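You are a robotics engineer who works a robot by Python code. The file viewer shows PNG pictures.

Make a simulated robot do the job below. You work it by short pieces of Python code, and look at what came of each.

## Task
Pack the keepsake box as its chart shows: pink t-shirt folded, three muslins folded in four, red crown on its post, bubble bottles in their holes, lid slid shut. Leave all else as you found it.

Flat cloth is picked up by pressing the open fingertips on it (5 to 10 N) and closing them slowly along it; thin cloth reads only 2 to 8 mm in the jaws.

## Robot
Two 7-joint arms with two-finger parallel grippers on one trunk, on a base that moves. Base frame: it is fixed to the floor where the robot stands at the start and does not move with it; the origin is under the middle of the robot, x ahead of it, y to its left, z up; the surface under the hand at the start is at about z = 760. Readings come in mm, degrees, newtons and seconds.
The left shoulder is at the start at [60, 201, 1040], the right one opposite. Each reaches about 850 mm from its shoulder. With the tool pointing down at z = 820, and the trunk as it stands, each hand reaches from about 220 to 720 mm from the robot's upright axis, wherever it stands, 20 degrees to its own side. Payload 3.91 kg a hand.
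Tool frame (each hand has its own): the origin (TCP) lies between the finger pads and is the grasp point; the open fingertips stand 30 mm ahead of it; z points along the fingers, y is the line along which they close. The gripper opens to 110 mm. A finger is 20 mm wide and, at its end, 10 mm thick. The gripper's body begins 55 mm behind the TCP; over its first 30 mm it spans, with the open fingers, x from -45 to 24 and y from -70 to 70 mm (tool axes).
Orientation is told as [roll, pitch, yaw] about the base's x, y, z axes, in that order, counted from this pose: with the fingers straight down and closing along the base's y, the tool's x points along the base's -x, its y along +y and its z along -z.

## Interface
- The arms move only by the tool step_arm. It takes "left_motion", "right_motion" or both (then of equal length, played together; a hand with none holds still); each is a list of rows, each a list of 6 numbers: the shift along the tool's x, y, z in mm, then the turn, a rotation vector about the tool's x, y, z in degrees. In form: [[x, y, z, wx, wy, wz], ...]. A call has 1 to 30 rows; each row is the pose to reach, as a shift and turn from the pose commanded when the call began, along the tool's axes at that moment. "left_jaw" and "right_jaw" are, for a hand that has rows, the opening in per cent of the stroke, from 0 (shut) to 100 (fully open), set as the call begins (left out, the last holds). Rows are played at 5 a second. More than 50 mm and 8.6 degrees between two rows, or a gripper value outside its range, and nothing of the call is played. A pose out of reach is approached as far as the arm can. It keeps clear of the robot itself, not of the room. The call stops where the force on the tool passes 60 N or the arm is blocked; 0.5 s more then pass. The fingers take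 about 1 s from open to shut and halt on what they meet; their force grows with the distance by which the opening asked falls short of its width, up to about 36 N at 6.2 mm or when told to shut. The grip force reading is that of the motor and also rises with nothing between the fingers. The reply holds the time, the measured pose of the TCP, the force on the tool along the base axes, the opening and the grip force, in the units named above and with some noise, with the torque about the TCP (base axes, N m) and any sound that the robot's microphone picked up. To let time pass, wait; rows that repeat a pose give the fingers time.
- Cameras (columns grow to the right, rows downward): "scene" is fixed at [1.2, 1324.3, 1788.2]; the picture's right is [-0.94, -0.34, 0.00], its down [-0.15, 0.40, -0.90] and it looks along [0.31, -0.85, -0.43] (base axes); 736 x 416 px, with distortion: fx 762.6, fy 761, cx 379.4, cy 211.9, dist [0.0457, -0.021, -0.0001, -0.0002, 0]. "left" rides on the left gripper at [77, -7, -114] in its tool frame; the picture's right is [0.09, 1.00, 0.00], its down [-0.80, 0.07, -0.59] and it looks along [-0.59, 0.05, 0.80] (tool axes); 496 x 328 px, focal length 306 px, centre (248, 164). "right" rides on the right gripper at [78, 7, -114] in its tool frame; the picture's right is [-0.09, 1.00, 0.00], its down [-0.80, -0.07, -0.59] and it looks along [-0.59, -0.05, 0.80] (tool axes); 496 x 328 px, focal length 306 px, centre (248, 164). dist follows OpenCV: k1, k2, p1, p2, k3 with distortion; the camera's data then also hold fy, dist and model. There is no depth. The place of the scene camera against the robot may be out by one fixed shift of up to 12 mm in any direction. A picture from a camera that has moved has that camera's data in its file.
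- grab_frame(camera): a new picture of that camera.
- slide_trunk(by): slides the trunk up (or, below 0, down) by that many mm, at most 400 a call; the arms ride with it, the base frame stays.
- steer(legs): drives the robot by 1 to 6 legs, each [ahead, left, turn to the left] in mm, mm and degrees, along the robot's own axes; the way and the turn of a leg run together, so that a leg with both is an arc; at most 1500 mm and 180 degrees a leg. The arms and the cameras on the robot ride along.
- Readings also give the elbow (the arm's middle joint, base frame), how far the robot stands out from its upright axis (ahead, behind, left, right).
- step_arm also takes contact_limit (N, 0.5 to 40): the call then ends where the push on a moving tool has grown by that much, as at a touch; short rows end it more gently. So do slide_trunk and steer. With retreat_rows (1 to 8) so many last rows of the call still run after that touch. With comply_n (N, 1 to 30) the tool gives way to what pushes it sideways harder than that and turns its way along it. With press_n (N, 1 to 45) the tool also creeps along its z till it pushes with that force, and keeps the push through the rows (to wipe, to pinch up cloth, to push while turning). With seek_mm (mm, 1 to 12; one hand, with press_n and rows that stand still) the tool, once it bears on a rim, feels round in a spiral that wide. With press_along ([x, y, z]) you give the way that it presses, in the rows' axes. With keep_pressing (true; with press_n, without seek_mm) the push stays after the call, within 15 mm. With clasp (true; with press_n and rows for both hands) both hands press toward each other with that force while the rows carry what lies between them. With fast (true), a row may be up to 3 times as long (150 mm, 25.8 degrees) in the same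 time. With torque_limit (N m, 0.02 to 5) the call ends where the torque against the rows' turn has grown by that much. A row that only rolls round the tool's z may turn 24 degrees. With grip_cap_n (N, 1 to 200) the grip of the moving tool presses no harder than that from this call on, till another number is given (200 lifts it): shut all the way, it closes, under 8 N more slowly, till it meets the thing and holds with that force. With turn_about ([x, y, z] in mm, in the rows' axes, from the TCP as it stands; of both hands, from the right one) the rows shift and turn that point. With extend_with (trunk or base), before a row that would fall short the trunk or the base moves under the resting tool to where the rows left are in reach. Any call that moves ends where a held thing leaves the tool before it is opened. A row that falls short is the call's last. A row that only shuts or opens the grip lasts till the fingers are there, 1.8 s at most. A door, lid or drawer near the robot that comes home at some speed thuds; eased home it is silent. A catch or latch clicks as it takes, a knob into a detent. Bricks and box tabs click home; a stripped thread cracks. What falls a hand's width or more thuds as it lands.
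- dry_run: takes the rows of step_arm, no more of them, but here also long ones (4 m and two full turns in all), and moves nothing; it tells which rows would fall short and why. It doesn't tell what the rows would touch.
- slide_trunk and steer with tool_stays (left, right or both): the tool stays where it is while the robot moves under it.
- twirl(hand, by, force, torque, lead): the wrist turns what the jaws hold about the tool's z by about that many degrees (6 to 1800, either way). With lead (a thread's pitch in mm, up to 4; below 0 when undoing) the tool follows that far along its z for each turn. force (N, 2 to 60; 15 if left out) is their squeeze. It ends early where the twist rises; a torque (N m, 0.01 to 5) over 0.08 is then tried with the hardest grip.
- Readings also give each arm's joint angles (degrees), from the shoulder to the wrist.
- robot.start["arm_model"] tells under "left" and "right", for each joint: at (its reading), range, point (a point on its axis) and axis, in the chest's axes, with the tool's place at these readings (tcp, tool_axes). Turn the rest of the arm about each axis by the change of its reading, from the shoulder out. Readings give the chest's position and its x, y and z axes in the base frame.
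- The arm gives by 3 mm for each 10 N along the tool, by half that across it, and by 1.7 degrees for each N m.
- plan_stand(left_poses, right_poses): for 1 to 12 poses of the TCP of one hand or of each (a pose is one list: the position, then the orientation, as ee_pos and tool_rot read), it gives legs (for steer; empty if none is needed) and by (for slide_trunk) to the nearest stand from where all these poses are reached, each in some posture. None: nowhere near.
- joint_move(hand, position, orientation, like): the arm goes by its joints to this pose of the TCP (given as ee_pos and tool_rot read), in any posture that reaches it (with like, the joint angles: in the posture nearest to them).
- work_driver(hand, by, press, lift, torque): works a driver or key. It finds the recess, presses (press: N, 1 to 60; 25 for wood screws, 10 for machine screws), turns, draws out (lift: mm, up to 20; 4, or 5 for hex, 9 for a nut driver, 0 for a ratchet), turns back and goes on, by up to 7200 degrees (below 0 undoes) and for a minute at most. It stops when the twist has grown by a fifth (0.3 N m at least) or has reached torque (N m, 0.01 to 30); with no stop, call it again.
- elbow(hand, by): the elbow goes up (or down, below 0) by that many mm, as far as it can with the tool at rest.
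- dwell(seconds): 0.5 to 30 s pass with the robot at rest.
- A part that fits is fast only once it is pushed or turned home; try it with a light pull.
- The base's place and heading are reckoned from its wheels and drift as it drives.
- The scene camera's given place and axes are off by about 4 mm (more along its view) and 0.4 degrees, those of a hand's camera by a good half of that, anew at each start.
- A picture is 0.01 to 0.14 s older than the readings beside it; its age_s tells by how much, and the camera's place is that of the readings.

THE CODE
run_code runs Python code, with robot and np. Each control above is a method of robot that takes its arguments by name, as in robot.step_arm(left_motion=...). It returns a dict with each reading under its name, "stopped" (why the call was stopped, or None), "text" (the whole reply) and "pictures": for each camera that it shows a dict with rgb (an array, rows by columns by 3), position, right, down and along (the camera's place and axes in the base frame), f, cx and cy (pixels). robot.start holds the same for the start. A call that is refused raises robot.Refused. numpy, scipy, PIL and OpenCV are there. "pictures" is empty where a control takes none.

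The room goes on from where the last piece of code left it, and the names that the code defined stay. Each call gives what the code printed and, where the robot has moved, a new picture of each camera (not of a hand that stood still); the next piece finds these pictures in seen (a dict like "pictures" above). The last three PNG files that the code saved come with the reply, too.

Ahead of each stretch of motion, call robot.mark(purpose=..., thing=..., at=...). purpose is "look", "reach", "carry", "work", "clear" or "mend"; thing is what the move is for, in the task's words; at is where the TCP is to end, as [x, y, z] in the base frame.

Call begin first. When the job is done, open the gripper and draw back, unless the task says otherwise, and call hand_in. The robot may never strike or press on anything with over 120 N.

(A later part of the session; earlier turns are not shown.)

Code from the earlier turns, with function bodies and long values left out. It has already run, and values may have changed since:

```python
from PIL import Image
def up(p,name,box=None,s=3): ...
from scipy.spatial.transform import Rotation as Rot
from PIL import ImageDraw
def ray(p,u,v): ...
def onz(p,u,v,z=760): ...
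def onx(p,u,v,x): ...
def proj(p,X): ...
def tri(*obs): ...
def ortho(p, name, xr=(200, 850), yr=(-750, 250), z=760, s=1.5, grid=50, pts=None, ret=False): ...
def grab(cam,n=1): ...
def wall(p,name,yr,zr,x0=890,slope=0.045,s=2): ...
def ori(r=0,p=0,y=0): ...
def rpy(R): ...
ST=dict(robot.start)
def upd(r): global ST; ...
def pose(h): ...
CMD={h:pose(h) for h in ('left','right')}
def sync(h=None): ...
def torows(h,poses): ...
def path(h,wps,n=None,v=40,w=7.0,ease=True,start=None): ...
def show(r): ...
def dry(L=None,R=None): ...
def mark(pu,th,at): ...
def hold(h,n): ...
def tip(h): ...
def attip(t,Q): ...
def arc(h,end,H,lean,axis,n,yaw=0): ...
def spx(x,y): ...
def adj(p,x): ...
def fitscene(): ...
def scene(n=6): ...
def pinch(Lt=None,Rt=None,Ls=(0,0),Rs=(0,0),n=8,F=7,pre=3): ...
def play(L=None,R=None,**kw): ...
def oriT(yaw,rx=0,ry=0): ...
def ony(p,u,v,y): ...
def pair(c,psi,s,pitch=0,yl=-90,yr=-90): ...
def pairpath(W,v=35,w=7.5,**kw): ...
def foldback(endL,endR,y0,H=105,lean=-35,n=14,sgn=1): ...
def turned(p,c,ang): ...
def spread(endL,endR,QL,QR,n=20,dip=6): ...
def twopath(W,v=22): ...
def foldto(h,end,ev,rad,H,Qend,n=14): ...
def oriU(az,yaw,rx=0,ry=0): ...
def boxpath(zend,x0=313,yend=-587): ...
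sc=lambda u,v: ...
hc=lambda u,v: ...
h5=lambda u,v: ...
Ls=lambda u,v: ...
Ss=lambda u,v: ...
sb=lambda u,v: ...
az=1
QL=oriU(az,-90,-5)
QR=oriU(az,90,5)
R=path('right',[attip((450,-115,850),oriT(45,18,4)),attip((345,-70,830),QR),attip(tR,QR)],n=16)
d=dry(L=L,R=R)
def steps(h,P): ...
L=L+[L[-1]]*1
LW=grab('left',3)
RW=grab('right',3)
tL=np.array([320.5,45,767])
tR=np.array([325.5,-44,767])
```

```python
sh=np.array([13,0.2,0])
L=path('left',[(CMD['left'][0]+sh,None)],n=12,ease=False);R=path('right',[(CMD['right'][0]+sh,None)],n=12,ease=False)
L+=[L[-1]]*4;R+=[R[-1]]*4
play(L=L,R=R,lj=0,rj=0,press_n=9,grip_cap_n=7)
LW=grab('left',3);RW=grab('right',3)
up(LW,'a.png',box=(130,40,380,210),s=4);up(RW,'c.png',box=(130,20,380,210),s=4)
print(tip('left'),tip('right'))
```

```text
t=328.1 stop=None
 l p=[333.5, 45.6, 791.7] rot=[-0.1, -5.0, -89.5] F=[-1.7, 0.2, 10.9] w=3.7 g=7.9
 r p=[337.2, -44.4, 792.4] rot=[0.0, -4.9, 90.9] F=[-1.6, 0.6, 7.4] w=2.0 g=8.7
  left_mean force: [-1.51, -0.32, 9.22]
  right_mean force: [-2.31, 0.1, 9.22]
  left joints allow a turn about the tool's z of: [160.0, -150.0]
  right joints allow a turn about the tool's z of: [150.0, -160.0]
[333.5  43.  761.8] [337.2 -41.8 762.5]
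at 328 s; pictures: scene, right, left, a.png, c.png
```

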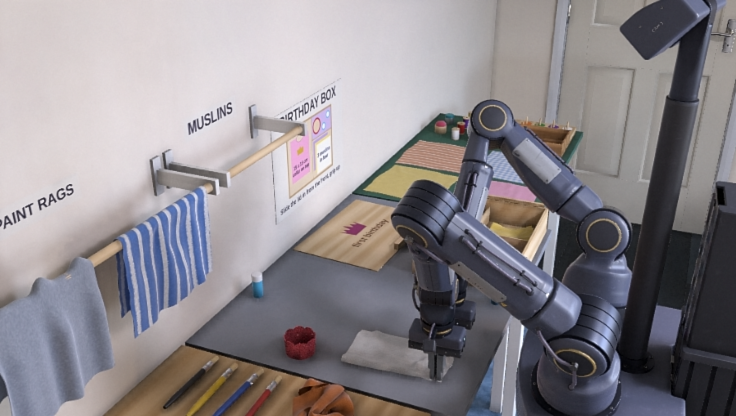

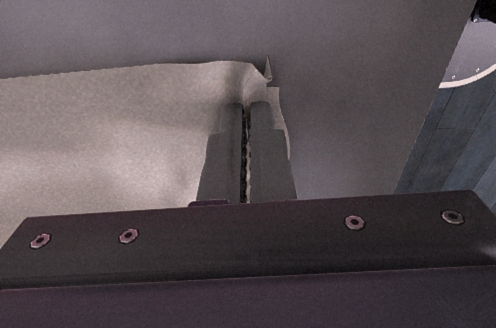

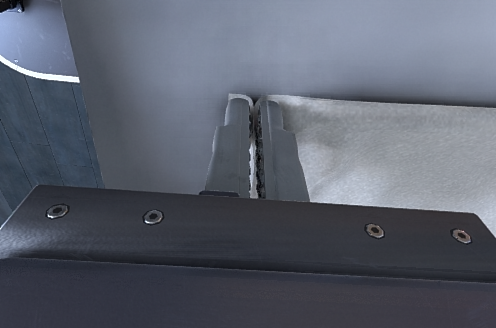

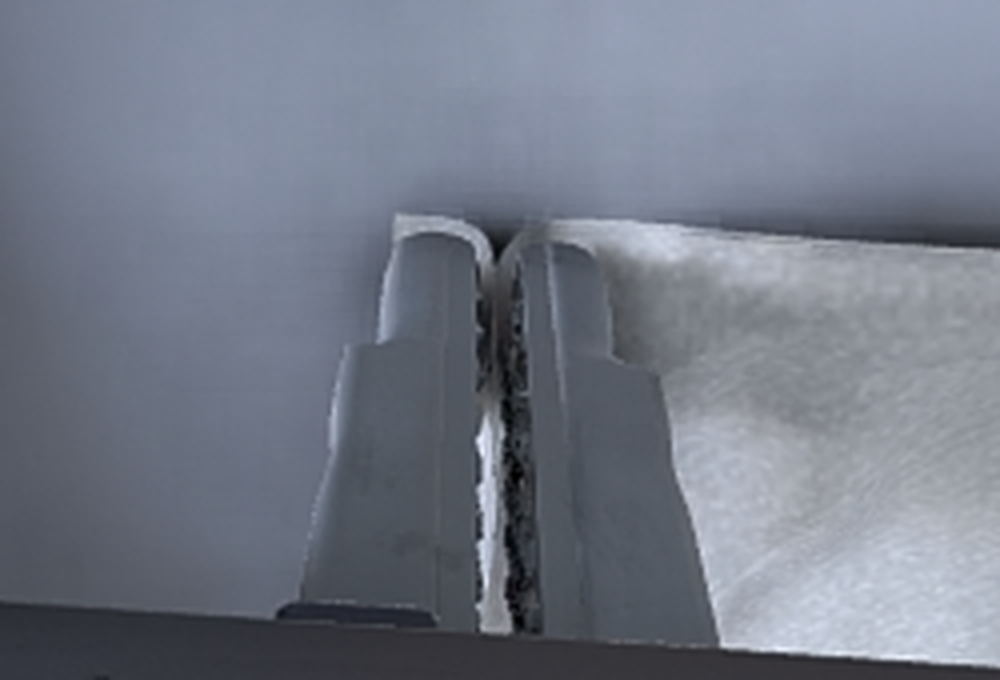

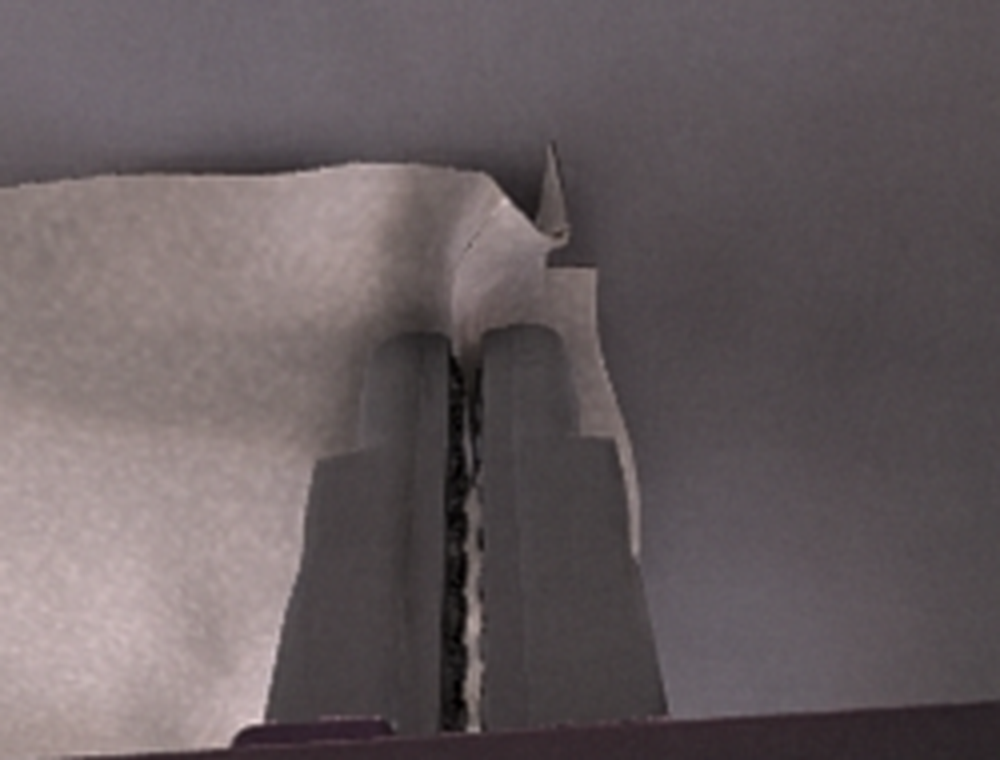

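```python
AL=arc('left',(500,46,776),72,28,(0,1,0),16);AR=arc('right',(503,-39,776),72,28,(0,1,0),16)
d=dry(L=AL,R=AR);print(d['text'][:300])
if 'every row' in d['text']:
    mark('work','white muslin',AR[-1][0])
    play(L=AL[:6],R=AR[:6],grip_cap_n=22)
    S=scene(4);LW=grab('left',3);RW=grab('right',3)
    up(LW,'a.png',s=2);up(S,'b.png',box=(335,300,470,390),s=8);up(RW,'c.png',s=2)
```

```text
every row is in reach
every row is in reach
t=330.4 stop=None
 l p=[388.7, 47.1, 857.8] rot=[-10.1, -4.9, -88.6] F=[0.2, -0.5, 0.1] w=3.1 g=19.0
 r p=[392.2, -43.9, 858.0] rot=[10.3, -5.2, 90.1] F=[-0.3, 0.2, -0.5] w=2.0 g=21.0
  left joints allow a turn about the tool's z of: [160.0, -150.0]
  right joints allow a turn about the tool's z of: [150.0, -150.0]
at 330 s; pictures: scene, right, left, a.png, b.png, c.png
```

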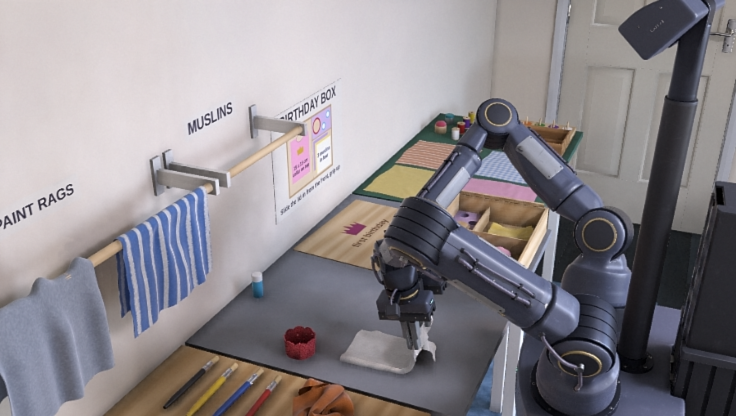

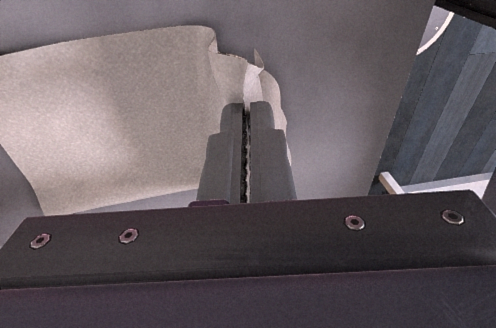

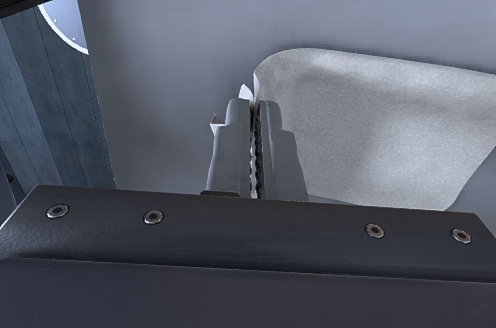

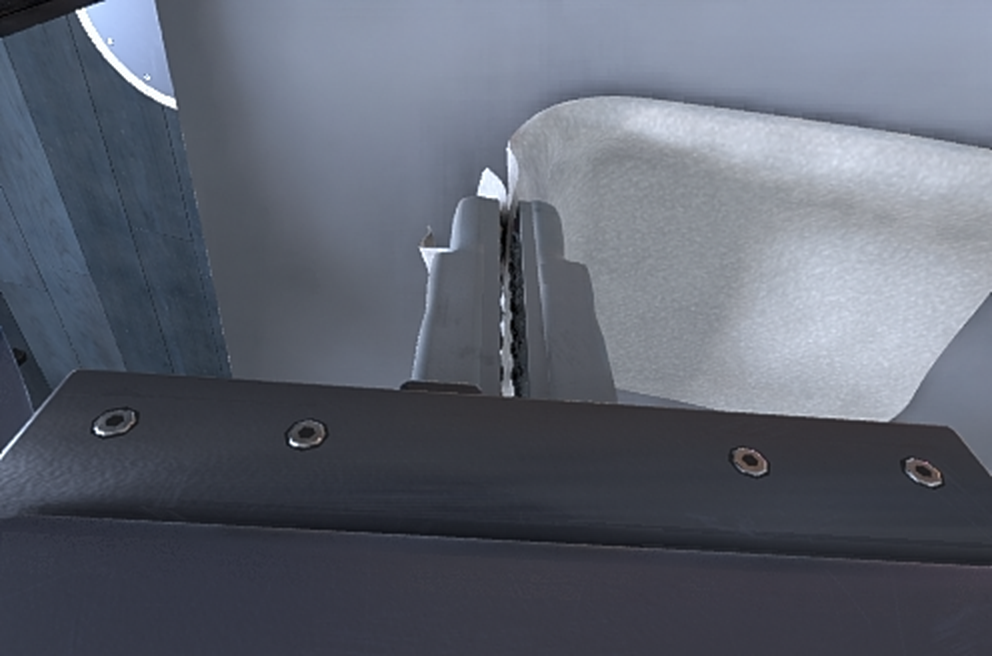

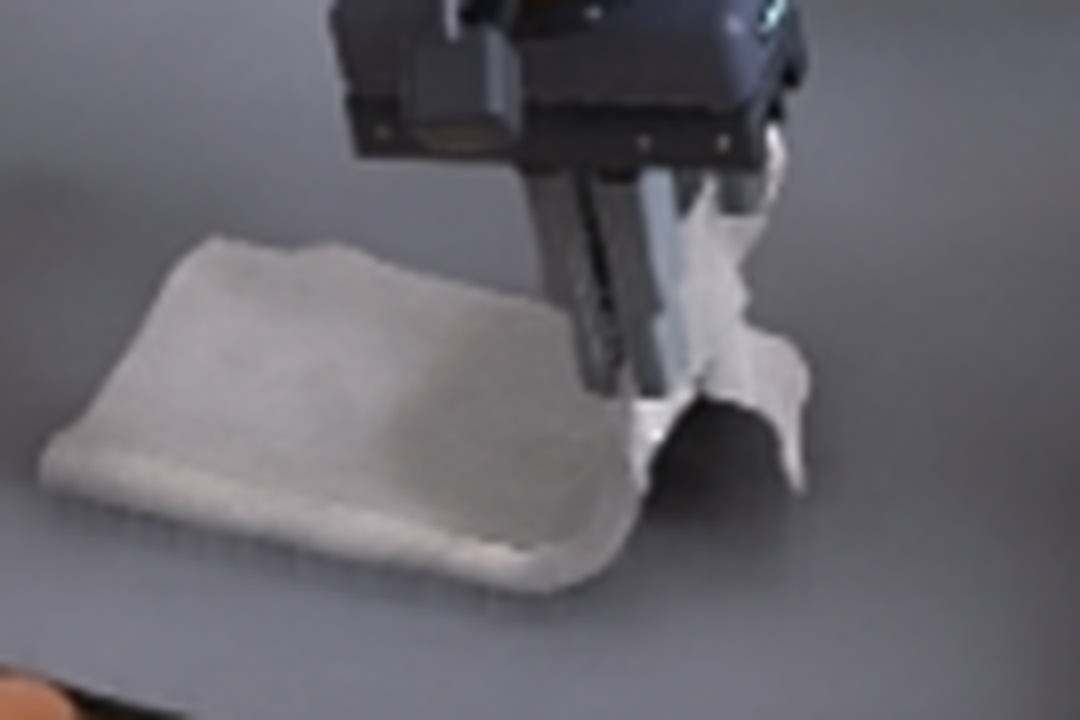

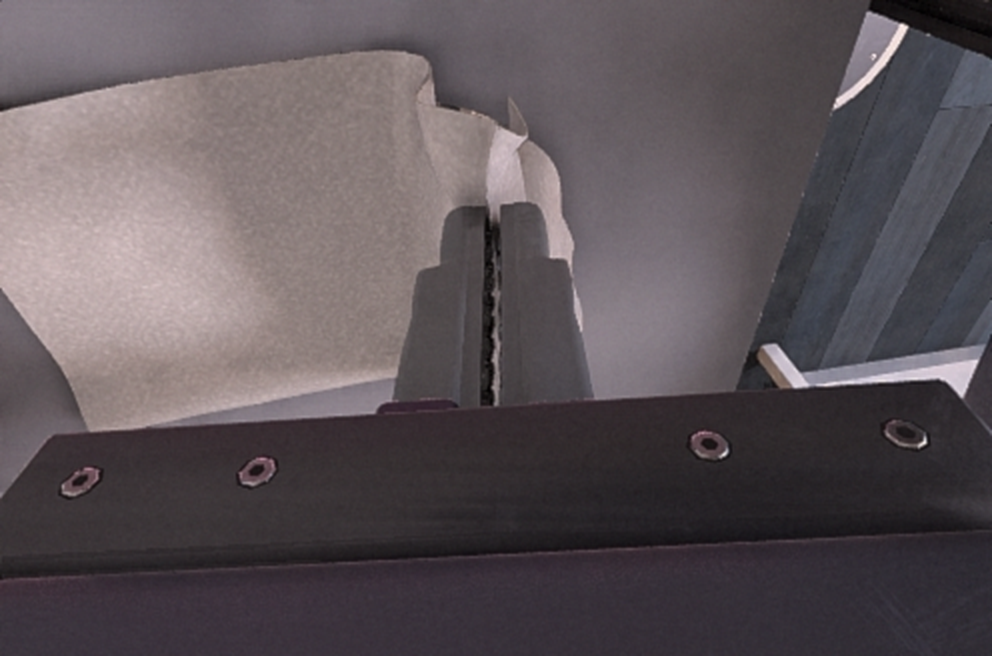

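```python
play(L=AL[6:],R=AR[6:])
S=scene(4);LW=grab('left',3);RW=grab('right',3)
up(LW,'a.png',s=2);up(S,'b.png',box=(320,290,455,390),s=8);up(RW,'c.png',s=2)
```

```text
t=332.9 stop=None
 l p=[512.9, 49.0, 803.5] rot=[-27.6, -4.4, -87.2] F=[0.5, 0.3, 0.0] w=3.1 g=19.3
 r p=[516.5, -41.5, 802.4] rot=[28.0, -5.0, 88.6] F=[-0.2, 0.0, -0.4] w=2.0 g=21.0
  left joints allow a turn about the tool's z of: [130.0, -150.0]
  right joints allow a turn about the tool's z of: [150.0, -120.0]
at 333 s; pictures: scene, right, left, a.png, b.png, c.png
```

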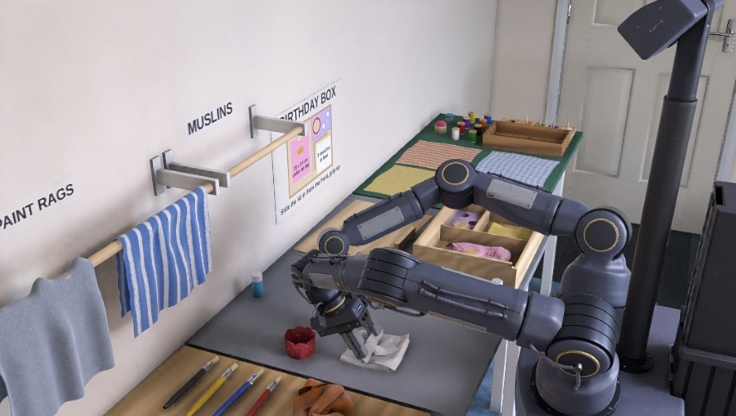

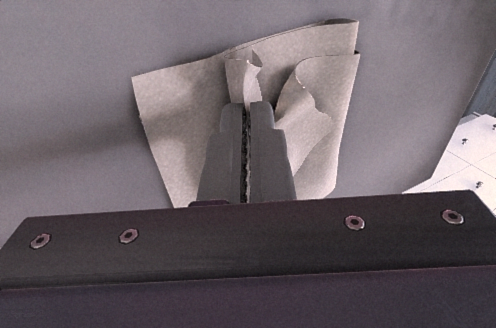

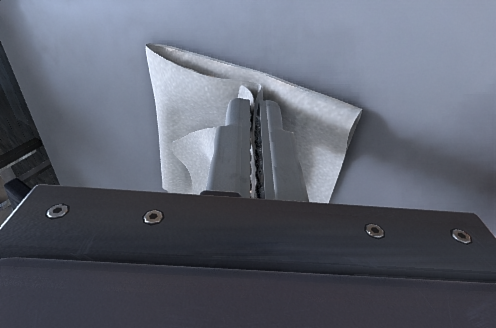

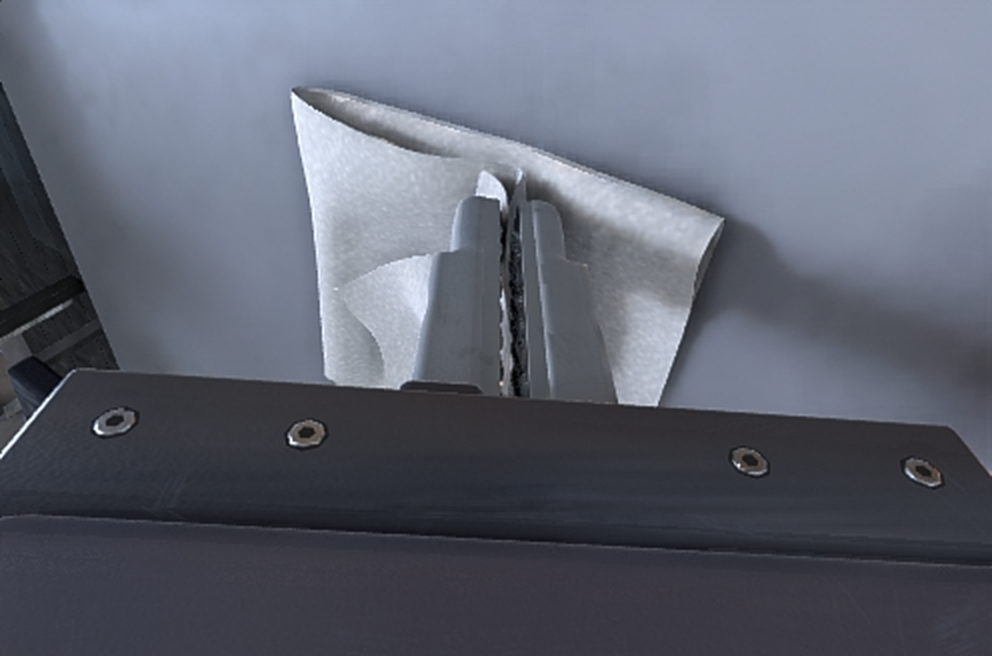

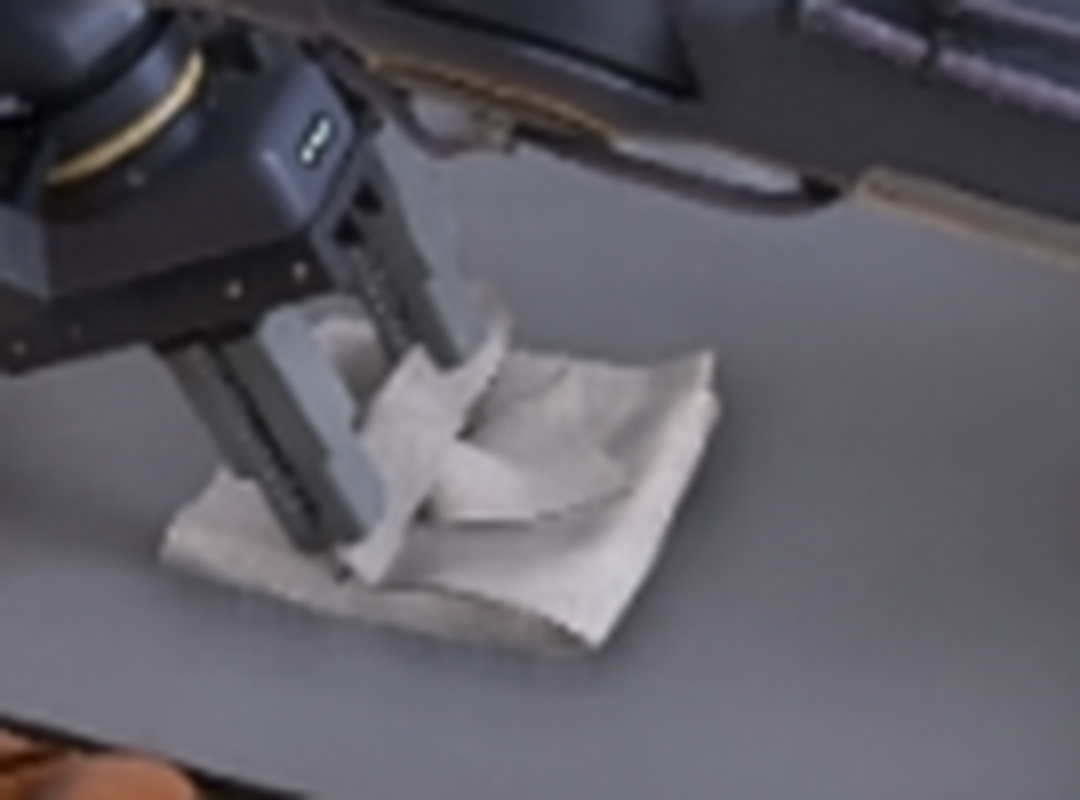

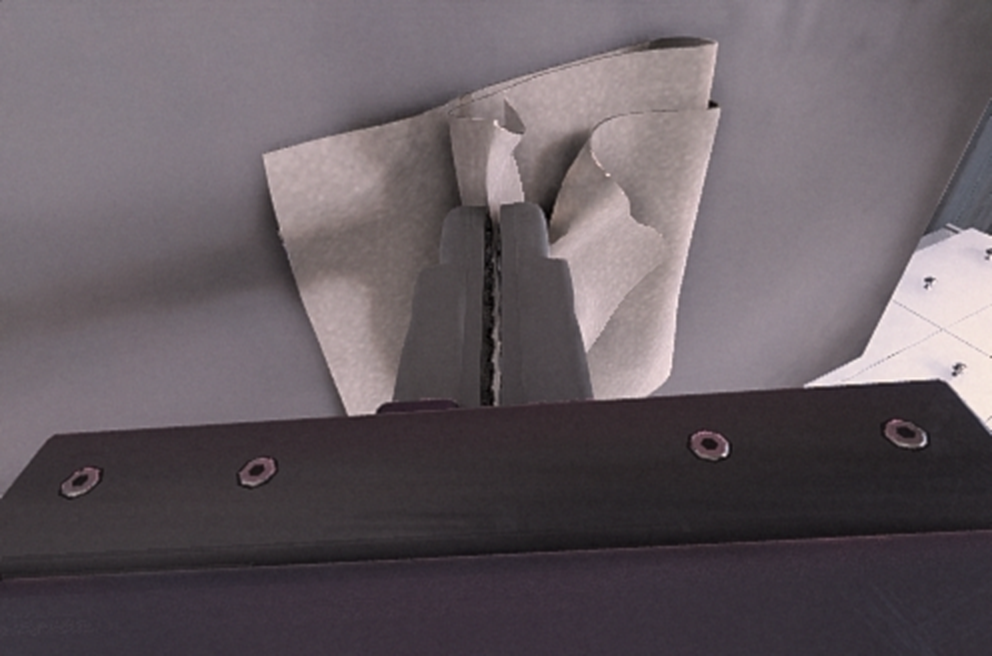

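```python
sb=lambda u,v:(S,u/8+320-.44,v/8+290-.44)
print('fold R',tri((RW,717/2,42/2),sb(714,352)),'fold L',tri((LW,293/2,92/2),sb(597,645)))
print('far R',onz(RW,263/2,155/2,763),'far L',onz(LW,724/2,220/2,768))
print('flap',tri((RW,664/2,236/2),(LW,335/2,290/2)))
```

```text
fold R (array([430.3, -73.6, 771.5]), [1.4, 1.4]) fold L (array([421.9,  62.4, 765.4]), [0.8, 0.8])
far R [550.1 -73.4 763. ] far L [550.6  68.3 768. ]
flap (array([430.7,  -8.7, 764.2]), [0.5, 0.5])
at 333 s; pictures: none, as the robot has not moved
```

```python
QL=CMD['left'][1];QR=CMD['right'][1]
tl,tr=tip('left'),tip('right')
L=hold('left',2)+path('left',[attip(tl+[20,0,-1],QL),attip(tl+[42,0,1],QL),attip(tl+[55,3,45],QL)],n=8)
R=hold('right',2)+path('right',[attip(tr+[20,0,-1],QR),attip(tr+[42,0,1],QR),attip(tr+[55,-3,45],QR)],n=8)
d=dry(L=L,R=R);print(d['text'][:300])
for h,P in (('l',L),('r',R)):
    p,Q=P[-1];print(h,p,[ (p+Q.apply(v)).round() for v in ([-45,70,-55],[24,70,-55],[-45,-70,-55],[24,-70,-55])])
    p,Q=P[-4];print(h,p,[ (p+Q.apply(v)).round() for v in ([-45,70,-55],[24,70,-55],[-45,-70,-55],[24,-70,-55])])
```

```text
every row is in reach
every row is in reach
l [569.1  51.6 847.4] [array([659.,  12., 866.]), array([655.,  81., 861.]), array([535.,  11., 932.]), array([532.,  80., 927.])]
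l [560.2  49.6 817.3] [array([650.,  10., 836.]), array([647.,  79., 831.]), array([526.,   9., 902.]), array([523.,  78., 897.])]
r [572.1 -44.6 847.4] [array([537.,  -6., 932.]), array([535., -74., 927.]), array([661.,  -3., 867.]), array([659., -72., 861.])]
r [563.2 -42.5 817.3] [array([528.,  -3., 902.]), array([527., -72., 896.]), array([652.,  -1., 836.]), array([650., -70., 831.])]
at 333 s; pictures: scene
```

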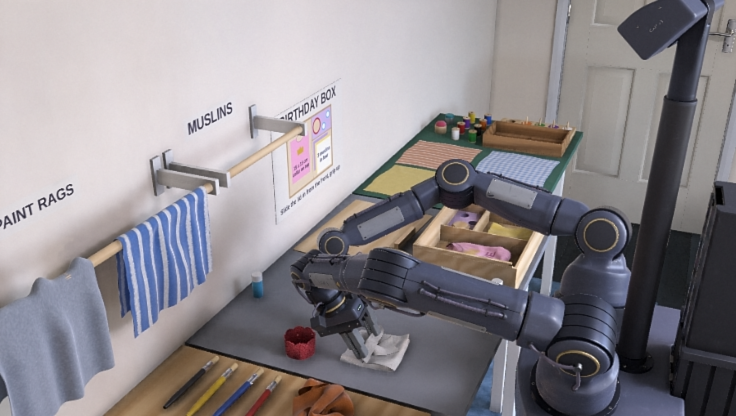

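```python
un=lambda a,Q:Rot.from_euler('y',-a,degrees=True)*Q
L=hold('left',2)+path('left',[attip(tl+[20,0,-2],un(6,QL)),attip(tl+[42,0,-1],un(14,QL)),attip(tl+[52,3,45],un(20,QL))],n=8)
R=hold('right',2)+path('right',[attip(tr+[20,0,-2],un(6,QR)),attip(tr+[42,0,-1],un(14,QR)),attip(tr+[52,-3,45],un(20,QR))],n=8)
print([ (p+Q.apply([24,70,-55])).round() for p,Q in L])
mark('work','white muslin',R[-1][0])
play(L=L,R=R,lj=17,rj=17)
S=scene(4);LW=grab('left',3);RW=grab('right',3)
up(LW,'a.png',s=2);up(S,'b.png',box=(320,290,455,390),s=8);up(RW,'c.png',s=2)
```

```text
[array([600.,  78., 816.]), array([600.,  78., 816.]), array([605.,  78., 818.]), array([613.,  78., 823.]), array([619.,  78., 828.]), array([625.,  78., 833.]), array([630.,  78., 840.]), array([631.,  79., 861.]), array([632.,  80., 882.]), array([633.,  81., 893.])]
t=335.8 stop=None
 l p=[555.4, 52.0, 851.4] rot=[-7.9, -4.8, -88.9] F=[0.7, -0.5, -0.3] w=19.0 g=0.1
 r p=[558.7, -43.9, 850.4] rot=[8.0, -5.2, 90.3] F=[-0.3, 0.2, -0.5] w=19.0 g=0.1
  left joints allow a turn about the tool's z of: [130.0, -150.0]
  right joints allow a turn about the tool's z of: [150.0, -130.0]
at 336 s; pictures: scene, right, left, a.png, b.png, c.png
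```

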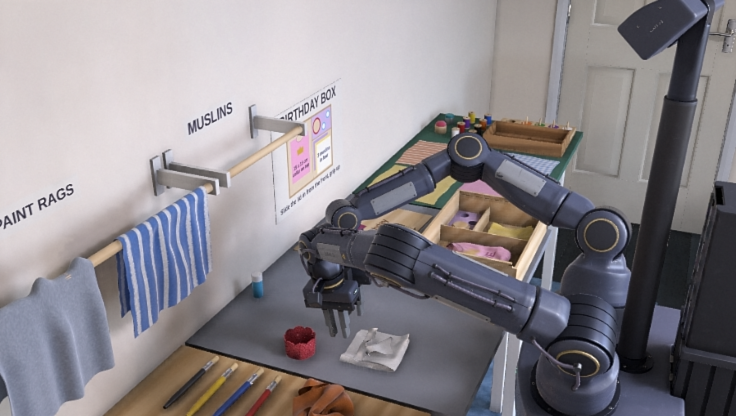

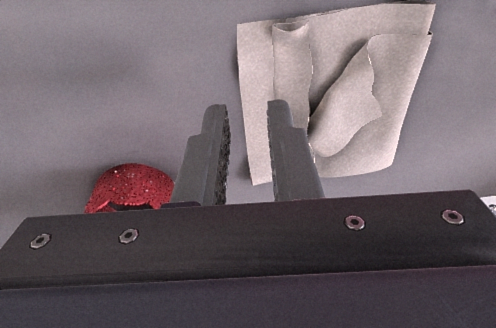

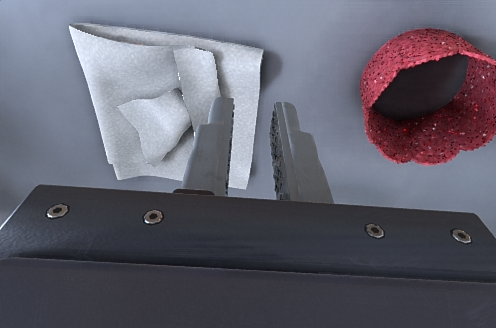

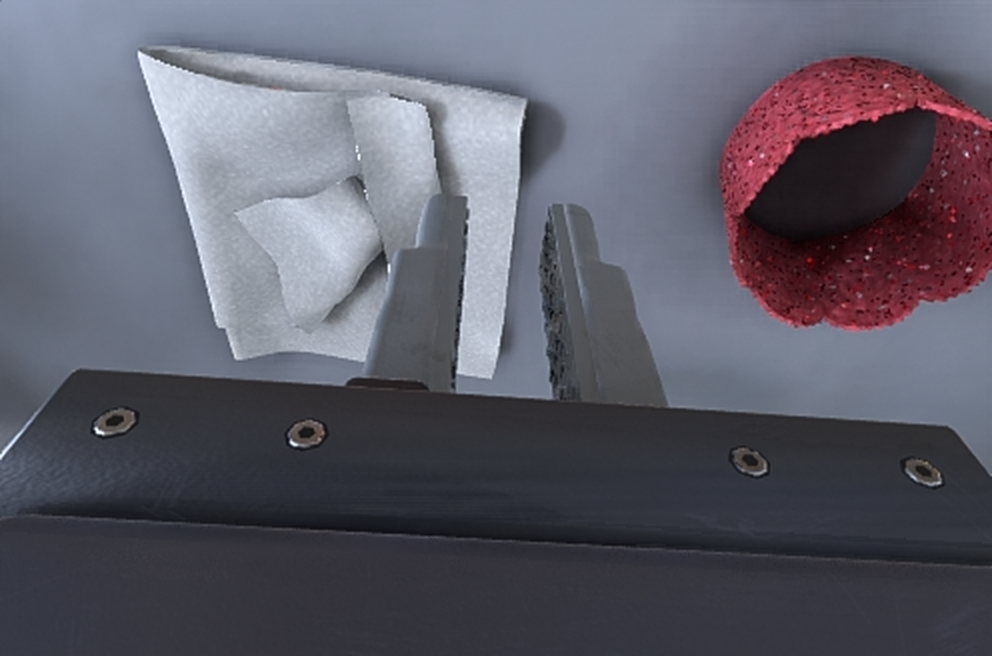

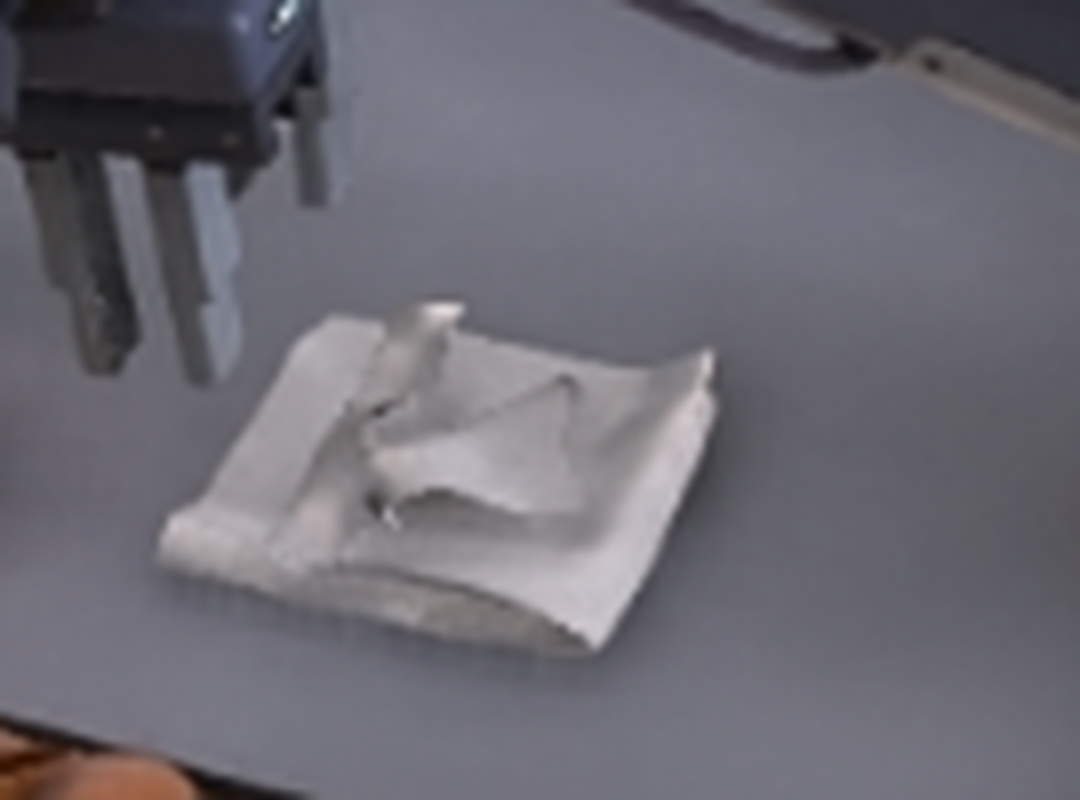

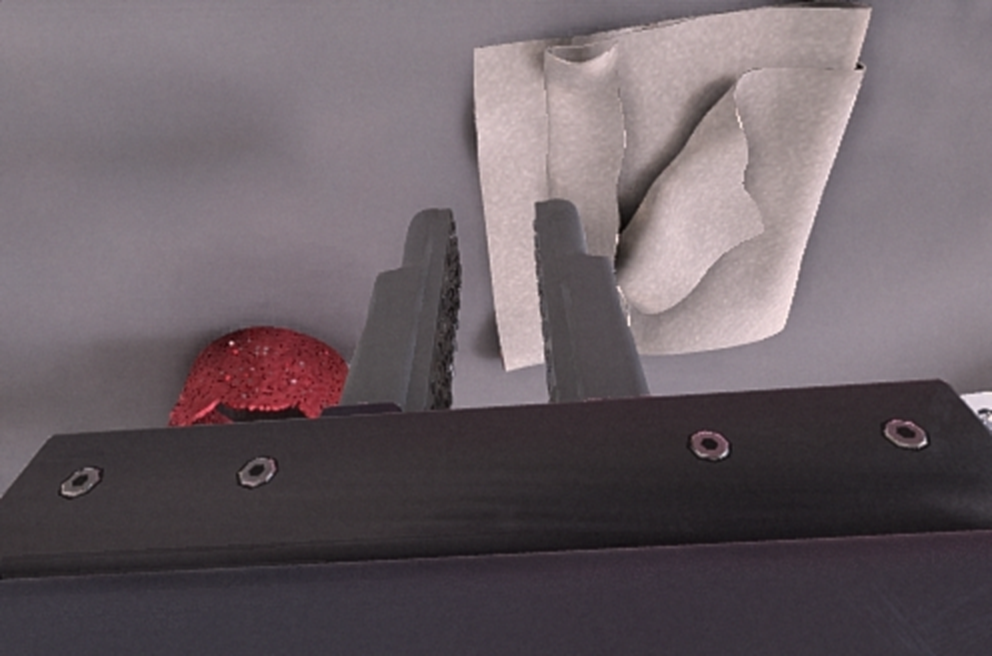

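```python
LCR=LW;RCR3=RW
print('flap tip',tri((RW,764/2-.25,232/2-.25),(LW,235/2-.25,213/2-.25)))
print('flap bend',tri((RW,737/2-.25,85/2-.25),(LW,307/2-.25,332/2-.25)))
print('fold R',tri((RW,871/2-.25,9/2-.25),(LW,235/2-.25,360/2-.25)),tri((RW,863/2-.25,67/2-.25),(LW,216/2-.25,327/2-.25)))
print('fold L',tri((RW,783/2-.25,330/2-.25),(LW,138/2-.25,50/2-.25)))
print('far',tri((RW,474/2-.25,49/2-.25),(LW,493/2-.25,378/2-.25)),tri((RW,507/2-.25,370/2-.25),(LW,527/2-.25,100/2-.25)))
ortho(RW,'a.png',xr=(400,570),yr=(-90,90),z=770,s=5,grid=10)
ortho(LW,'b.png',xr=(400,570),yr=(-90,90),z=770,s=5,grid=10)
```

```text
flap tip (array([442.9,   6.9, 765.9]), [1.1, 1.1])
flap bend (array([464.3, -52.5, 763.5]), [0.9, 0.9])
fold R (array([428.9, -73.3, 769.4]), [1.3, 1.3]) (array([423.4, -54.8, 767.8]), [0.7, 0.7])
fold L (array([420.5,  64. , 765.2]), [1.2, 1.2])
far (array([550. , -70.9, 754.1]), [1.0, 1.0]) (array([549.4,  65.8, 762.2]), [1.3, 1.3])
at 336 s; pictures: a.png, b.png
```

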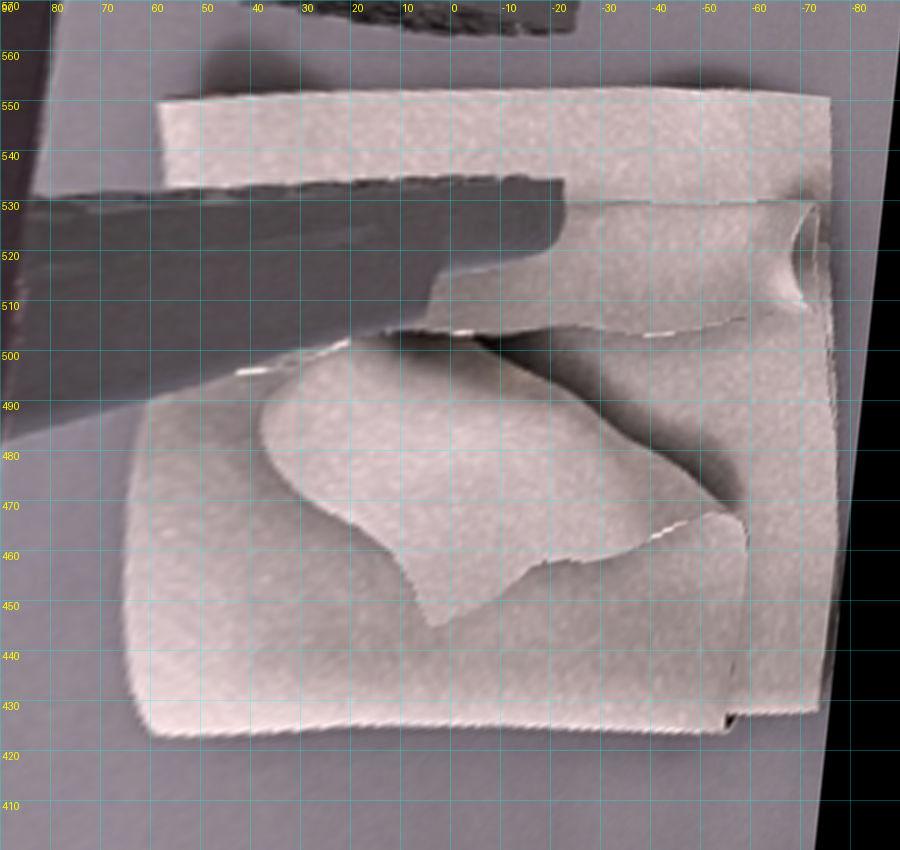

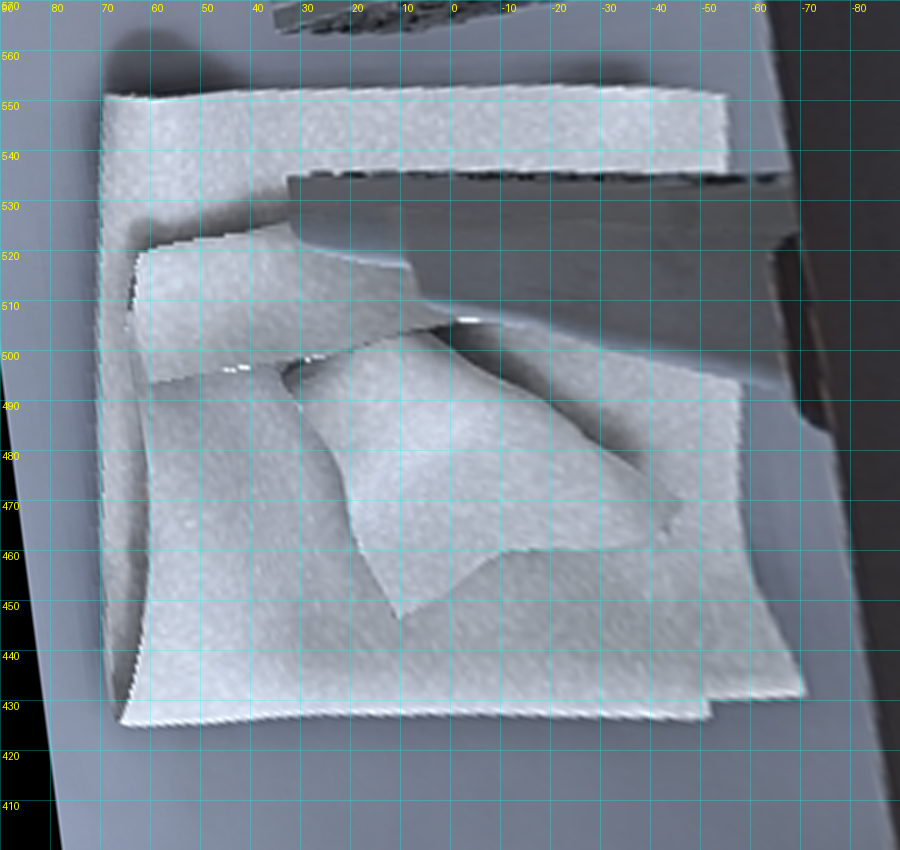

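```python
QR=oriU(1,90,0,-6)
tR=np.array([429,-13,787])
L=path('left',[attip((500,130,880),oriT(-70)),attip((380,290,940),oriT(-30))],n=11)
R=path('right',[attip((480,-45,830),QR),attip((432,-16,808),QR),attip(tR,QR)],n=11)
d=dry(L=L,R=R);print(d['text'][:300],steps('left',L),steps('right',R))
if 'every row' in d['text']:
    mark('reach','white muslin fold',attip(tR-[0,0,20],QR)[0])
    play(L=L,R=R,rj=24,lj=30)
    RW=grab('right',3);up(RW,'c.png',s=2)
```

```text
every row is in reach
every row is in reach (np.float64(32.54983006074252), np.float64(6.134961806278692)) (np.float64(16.664059604880872), np.float64(2.9162104308541528))
t=339.1 stop=None
 l p=[378.7, 290.3, 969.8] rot=[-0.2, -0.3, -30.0] F=[0.9, -0.1, 0.1] w=33.0 g=0.0
 r p=[425.4, -13.0, 817.4] rot=[-5.9, -0.1, 91.4] F=[-0.3, 0.4, -0.4] w=25.8 g=0.1
  left joints allow a turn about the tool's z of: [160.0, -190.0]
  right joints allow a turn about the tool's z of: [290.0, -160.0]
at 339 s; pictures: scene, right, left, c.png
```

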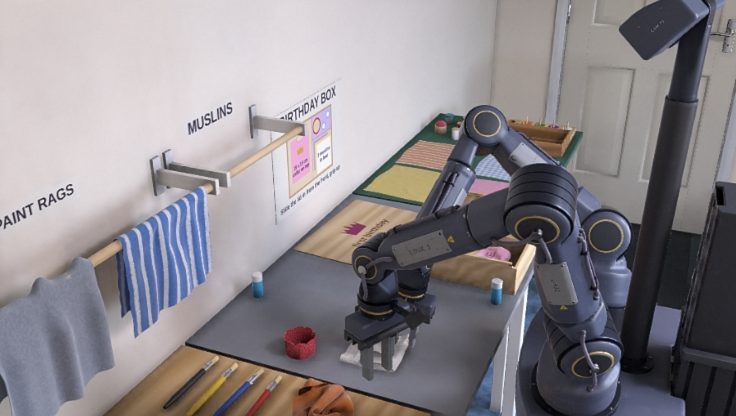

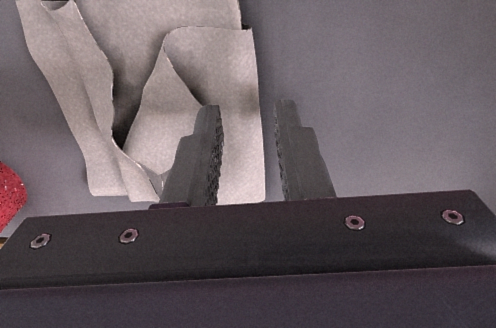

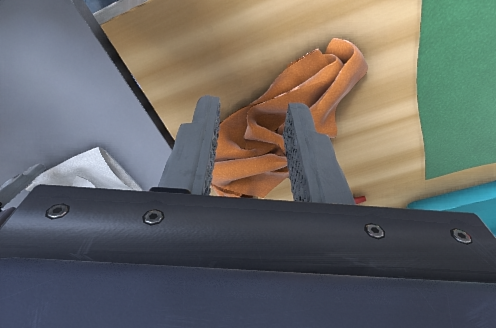

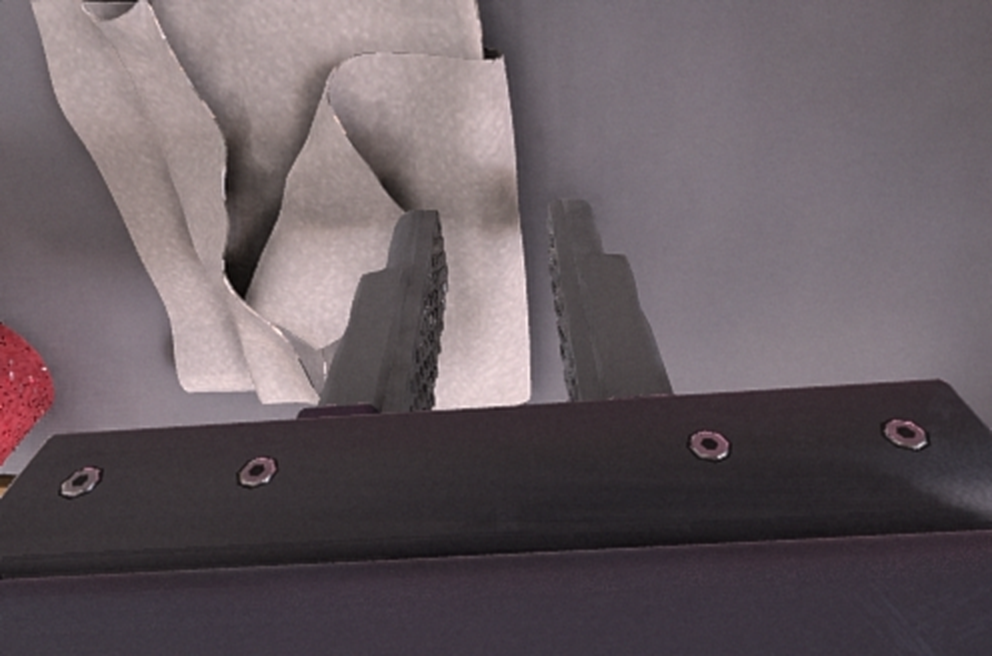

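```python
play(R=path('right',[attip((429.5,-13,767),QR)],n=3),quiet=True)
play(R=hold('right',3),press_n=5,quiet=True);print(tip('right'),ST['right_contact_force'])
RW=grab('right',3);up(RW,'a.png',box=(130,20,380,210),s=4)
R=path('right',[(CMD['right'][0]+[7,0,0],None)],n=9,ease=False);R+=[R[-1]]*3
play(R=R,rj=0,press_n=5,grip_cap_n=7)
RW=grab('right',3);up(RW,'c.png',box=(130,20,380,210),s=4)
```

```text
[429.7 -12.1 762.5] [-1.1, 0.7, 1.4]
t=345.1 stop=None
 l p=[379.1, 290.0, 969.9] rot=[-0.2, -0.4, -30.1] F=[0.6, -0.3, 0.1] w=33.0 g=0.0
 r p=[433.4, -12.7, 791.6] rot=[-6.1, -0.1, 91.2] F=[-1.7, 0.4, 4.4] w=2.0 g=8.2
  left_mean force: [0.6, -0.28, -0.01]
  right_mean force: [-1.61, 0.45, 4.44]
  right joints allow a turn about the tool's z of: [290.0, -160.0]
at 345 s; pictures: scene, right, a.png, c.png
```

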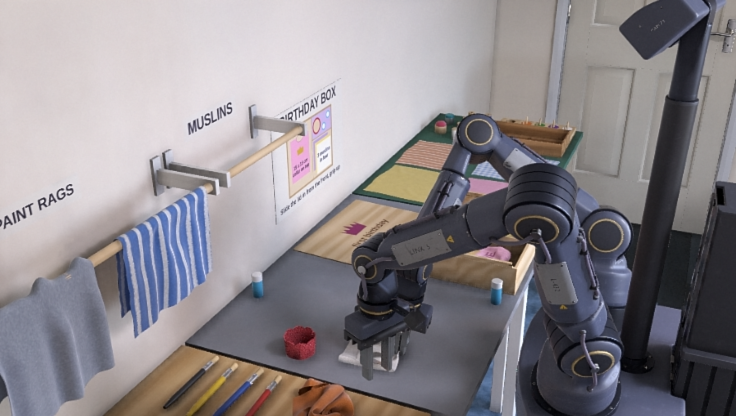

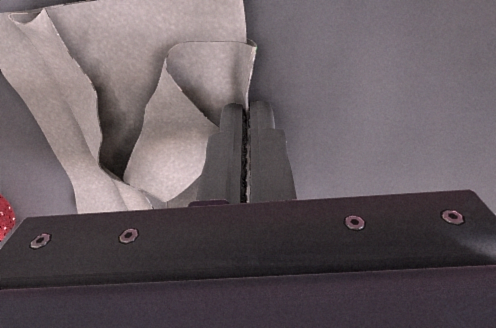

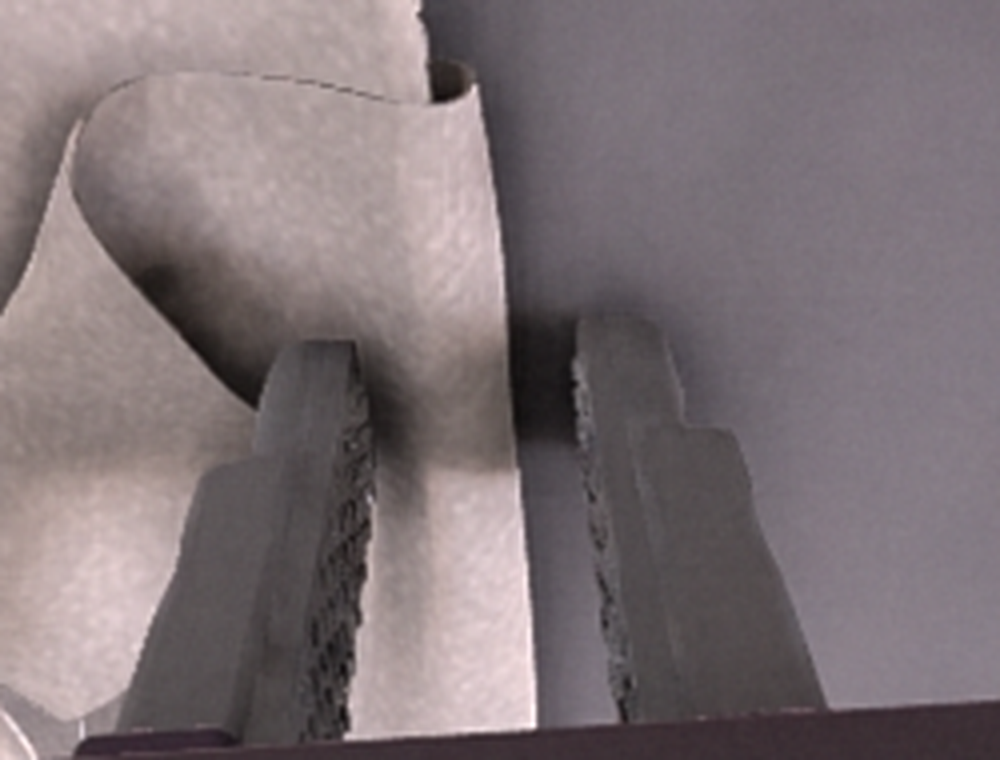

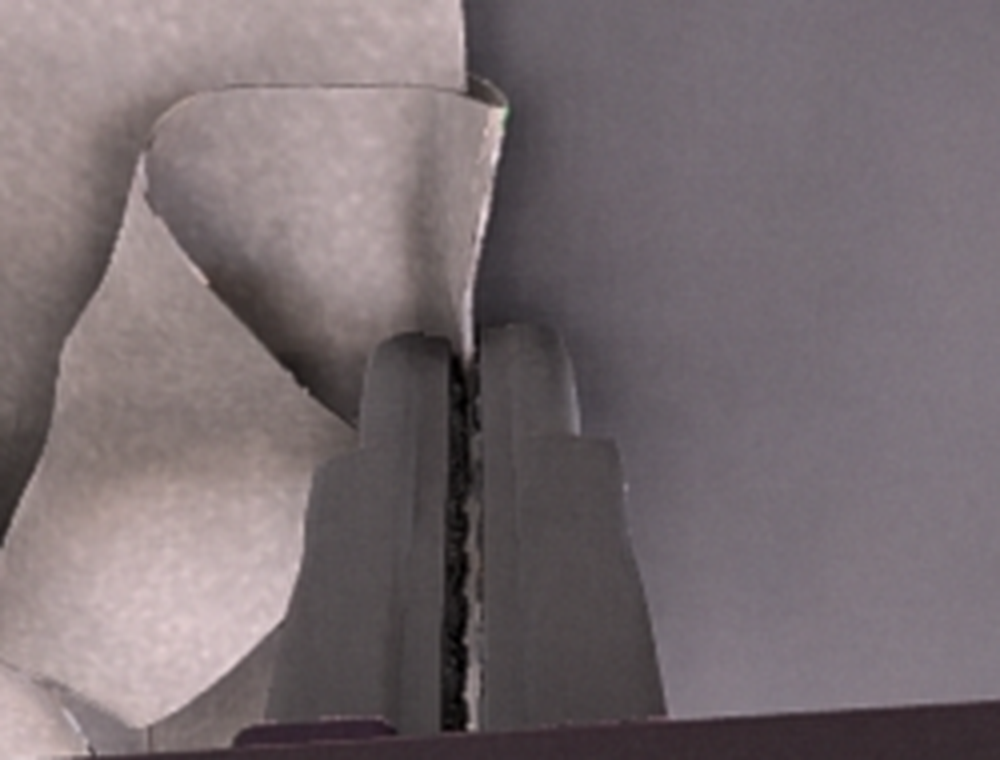

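```python
S=scene(2)
im=Image.fromarray(S['rgb']).resize((1472,832));dr=ImageDraw.Draw(im)
for c,col in [((440,-130),'red'),((520,-220),'yellow'),((480,-300),'cyan'),((370,-400),'lime'),((560,-120),'blue')]:
    a=proj(S,np.array([*c,965.]))*2;b=proj(S,np.array([*c,840.]))*2;dr.line([tuple(a),tuple(b)],fill=col,width=3)
im.save('a.png')
```

```text
at 345 s; pictures: a.png
```

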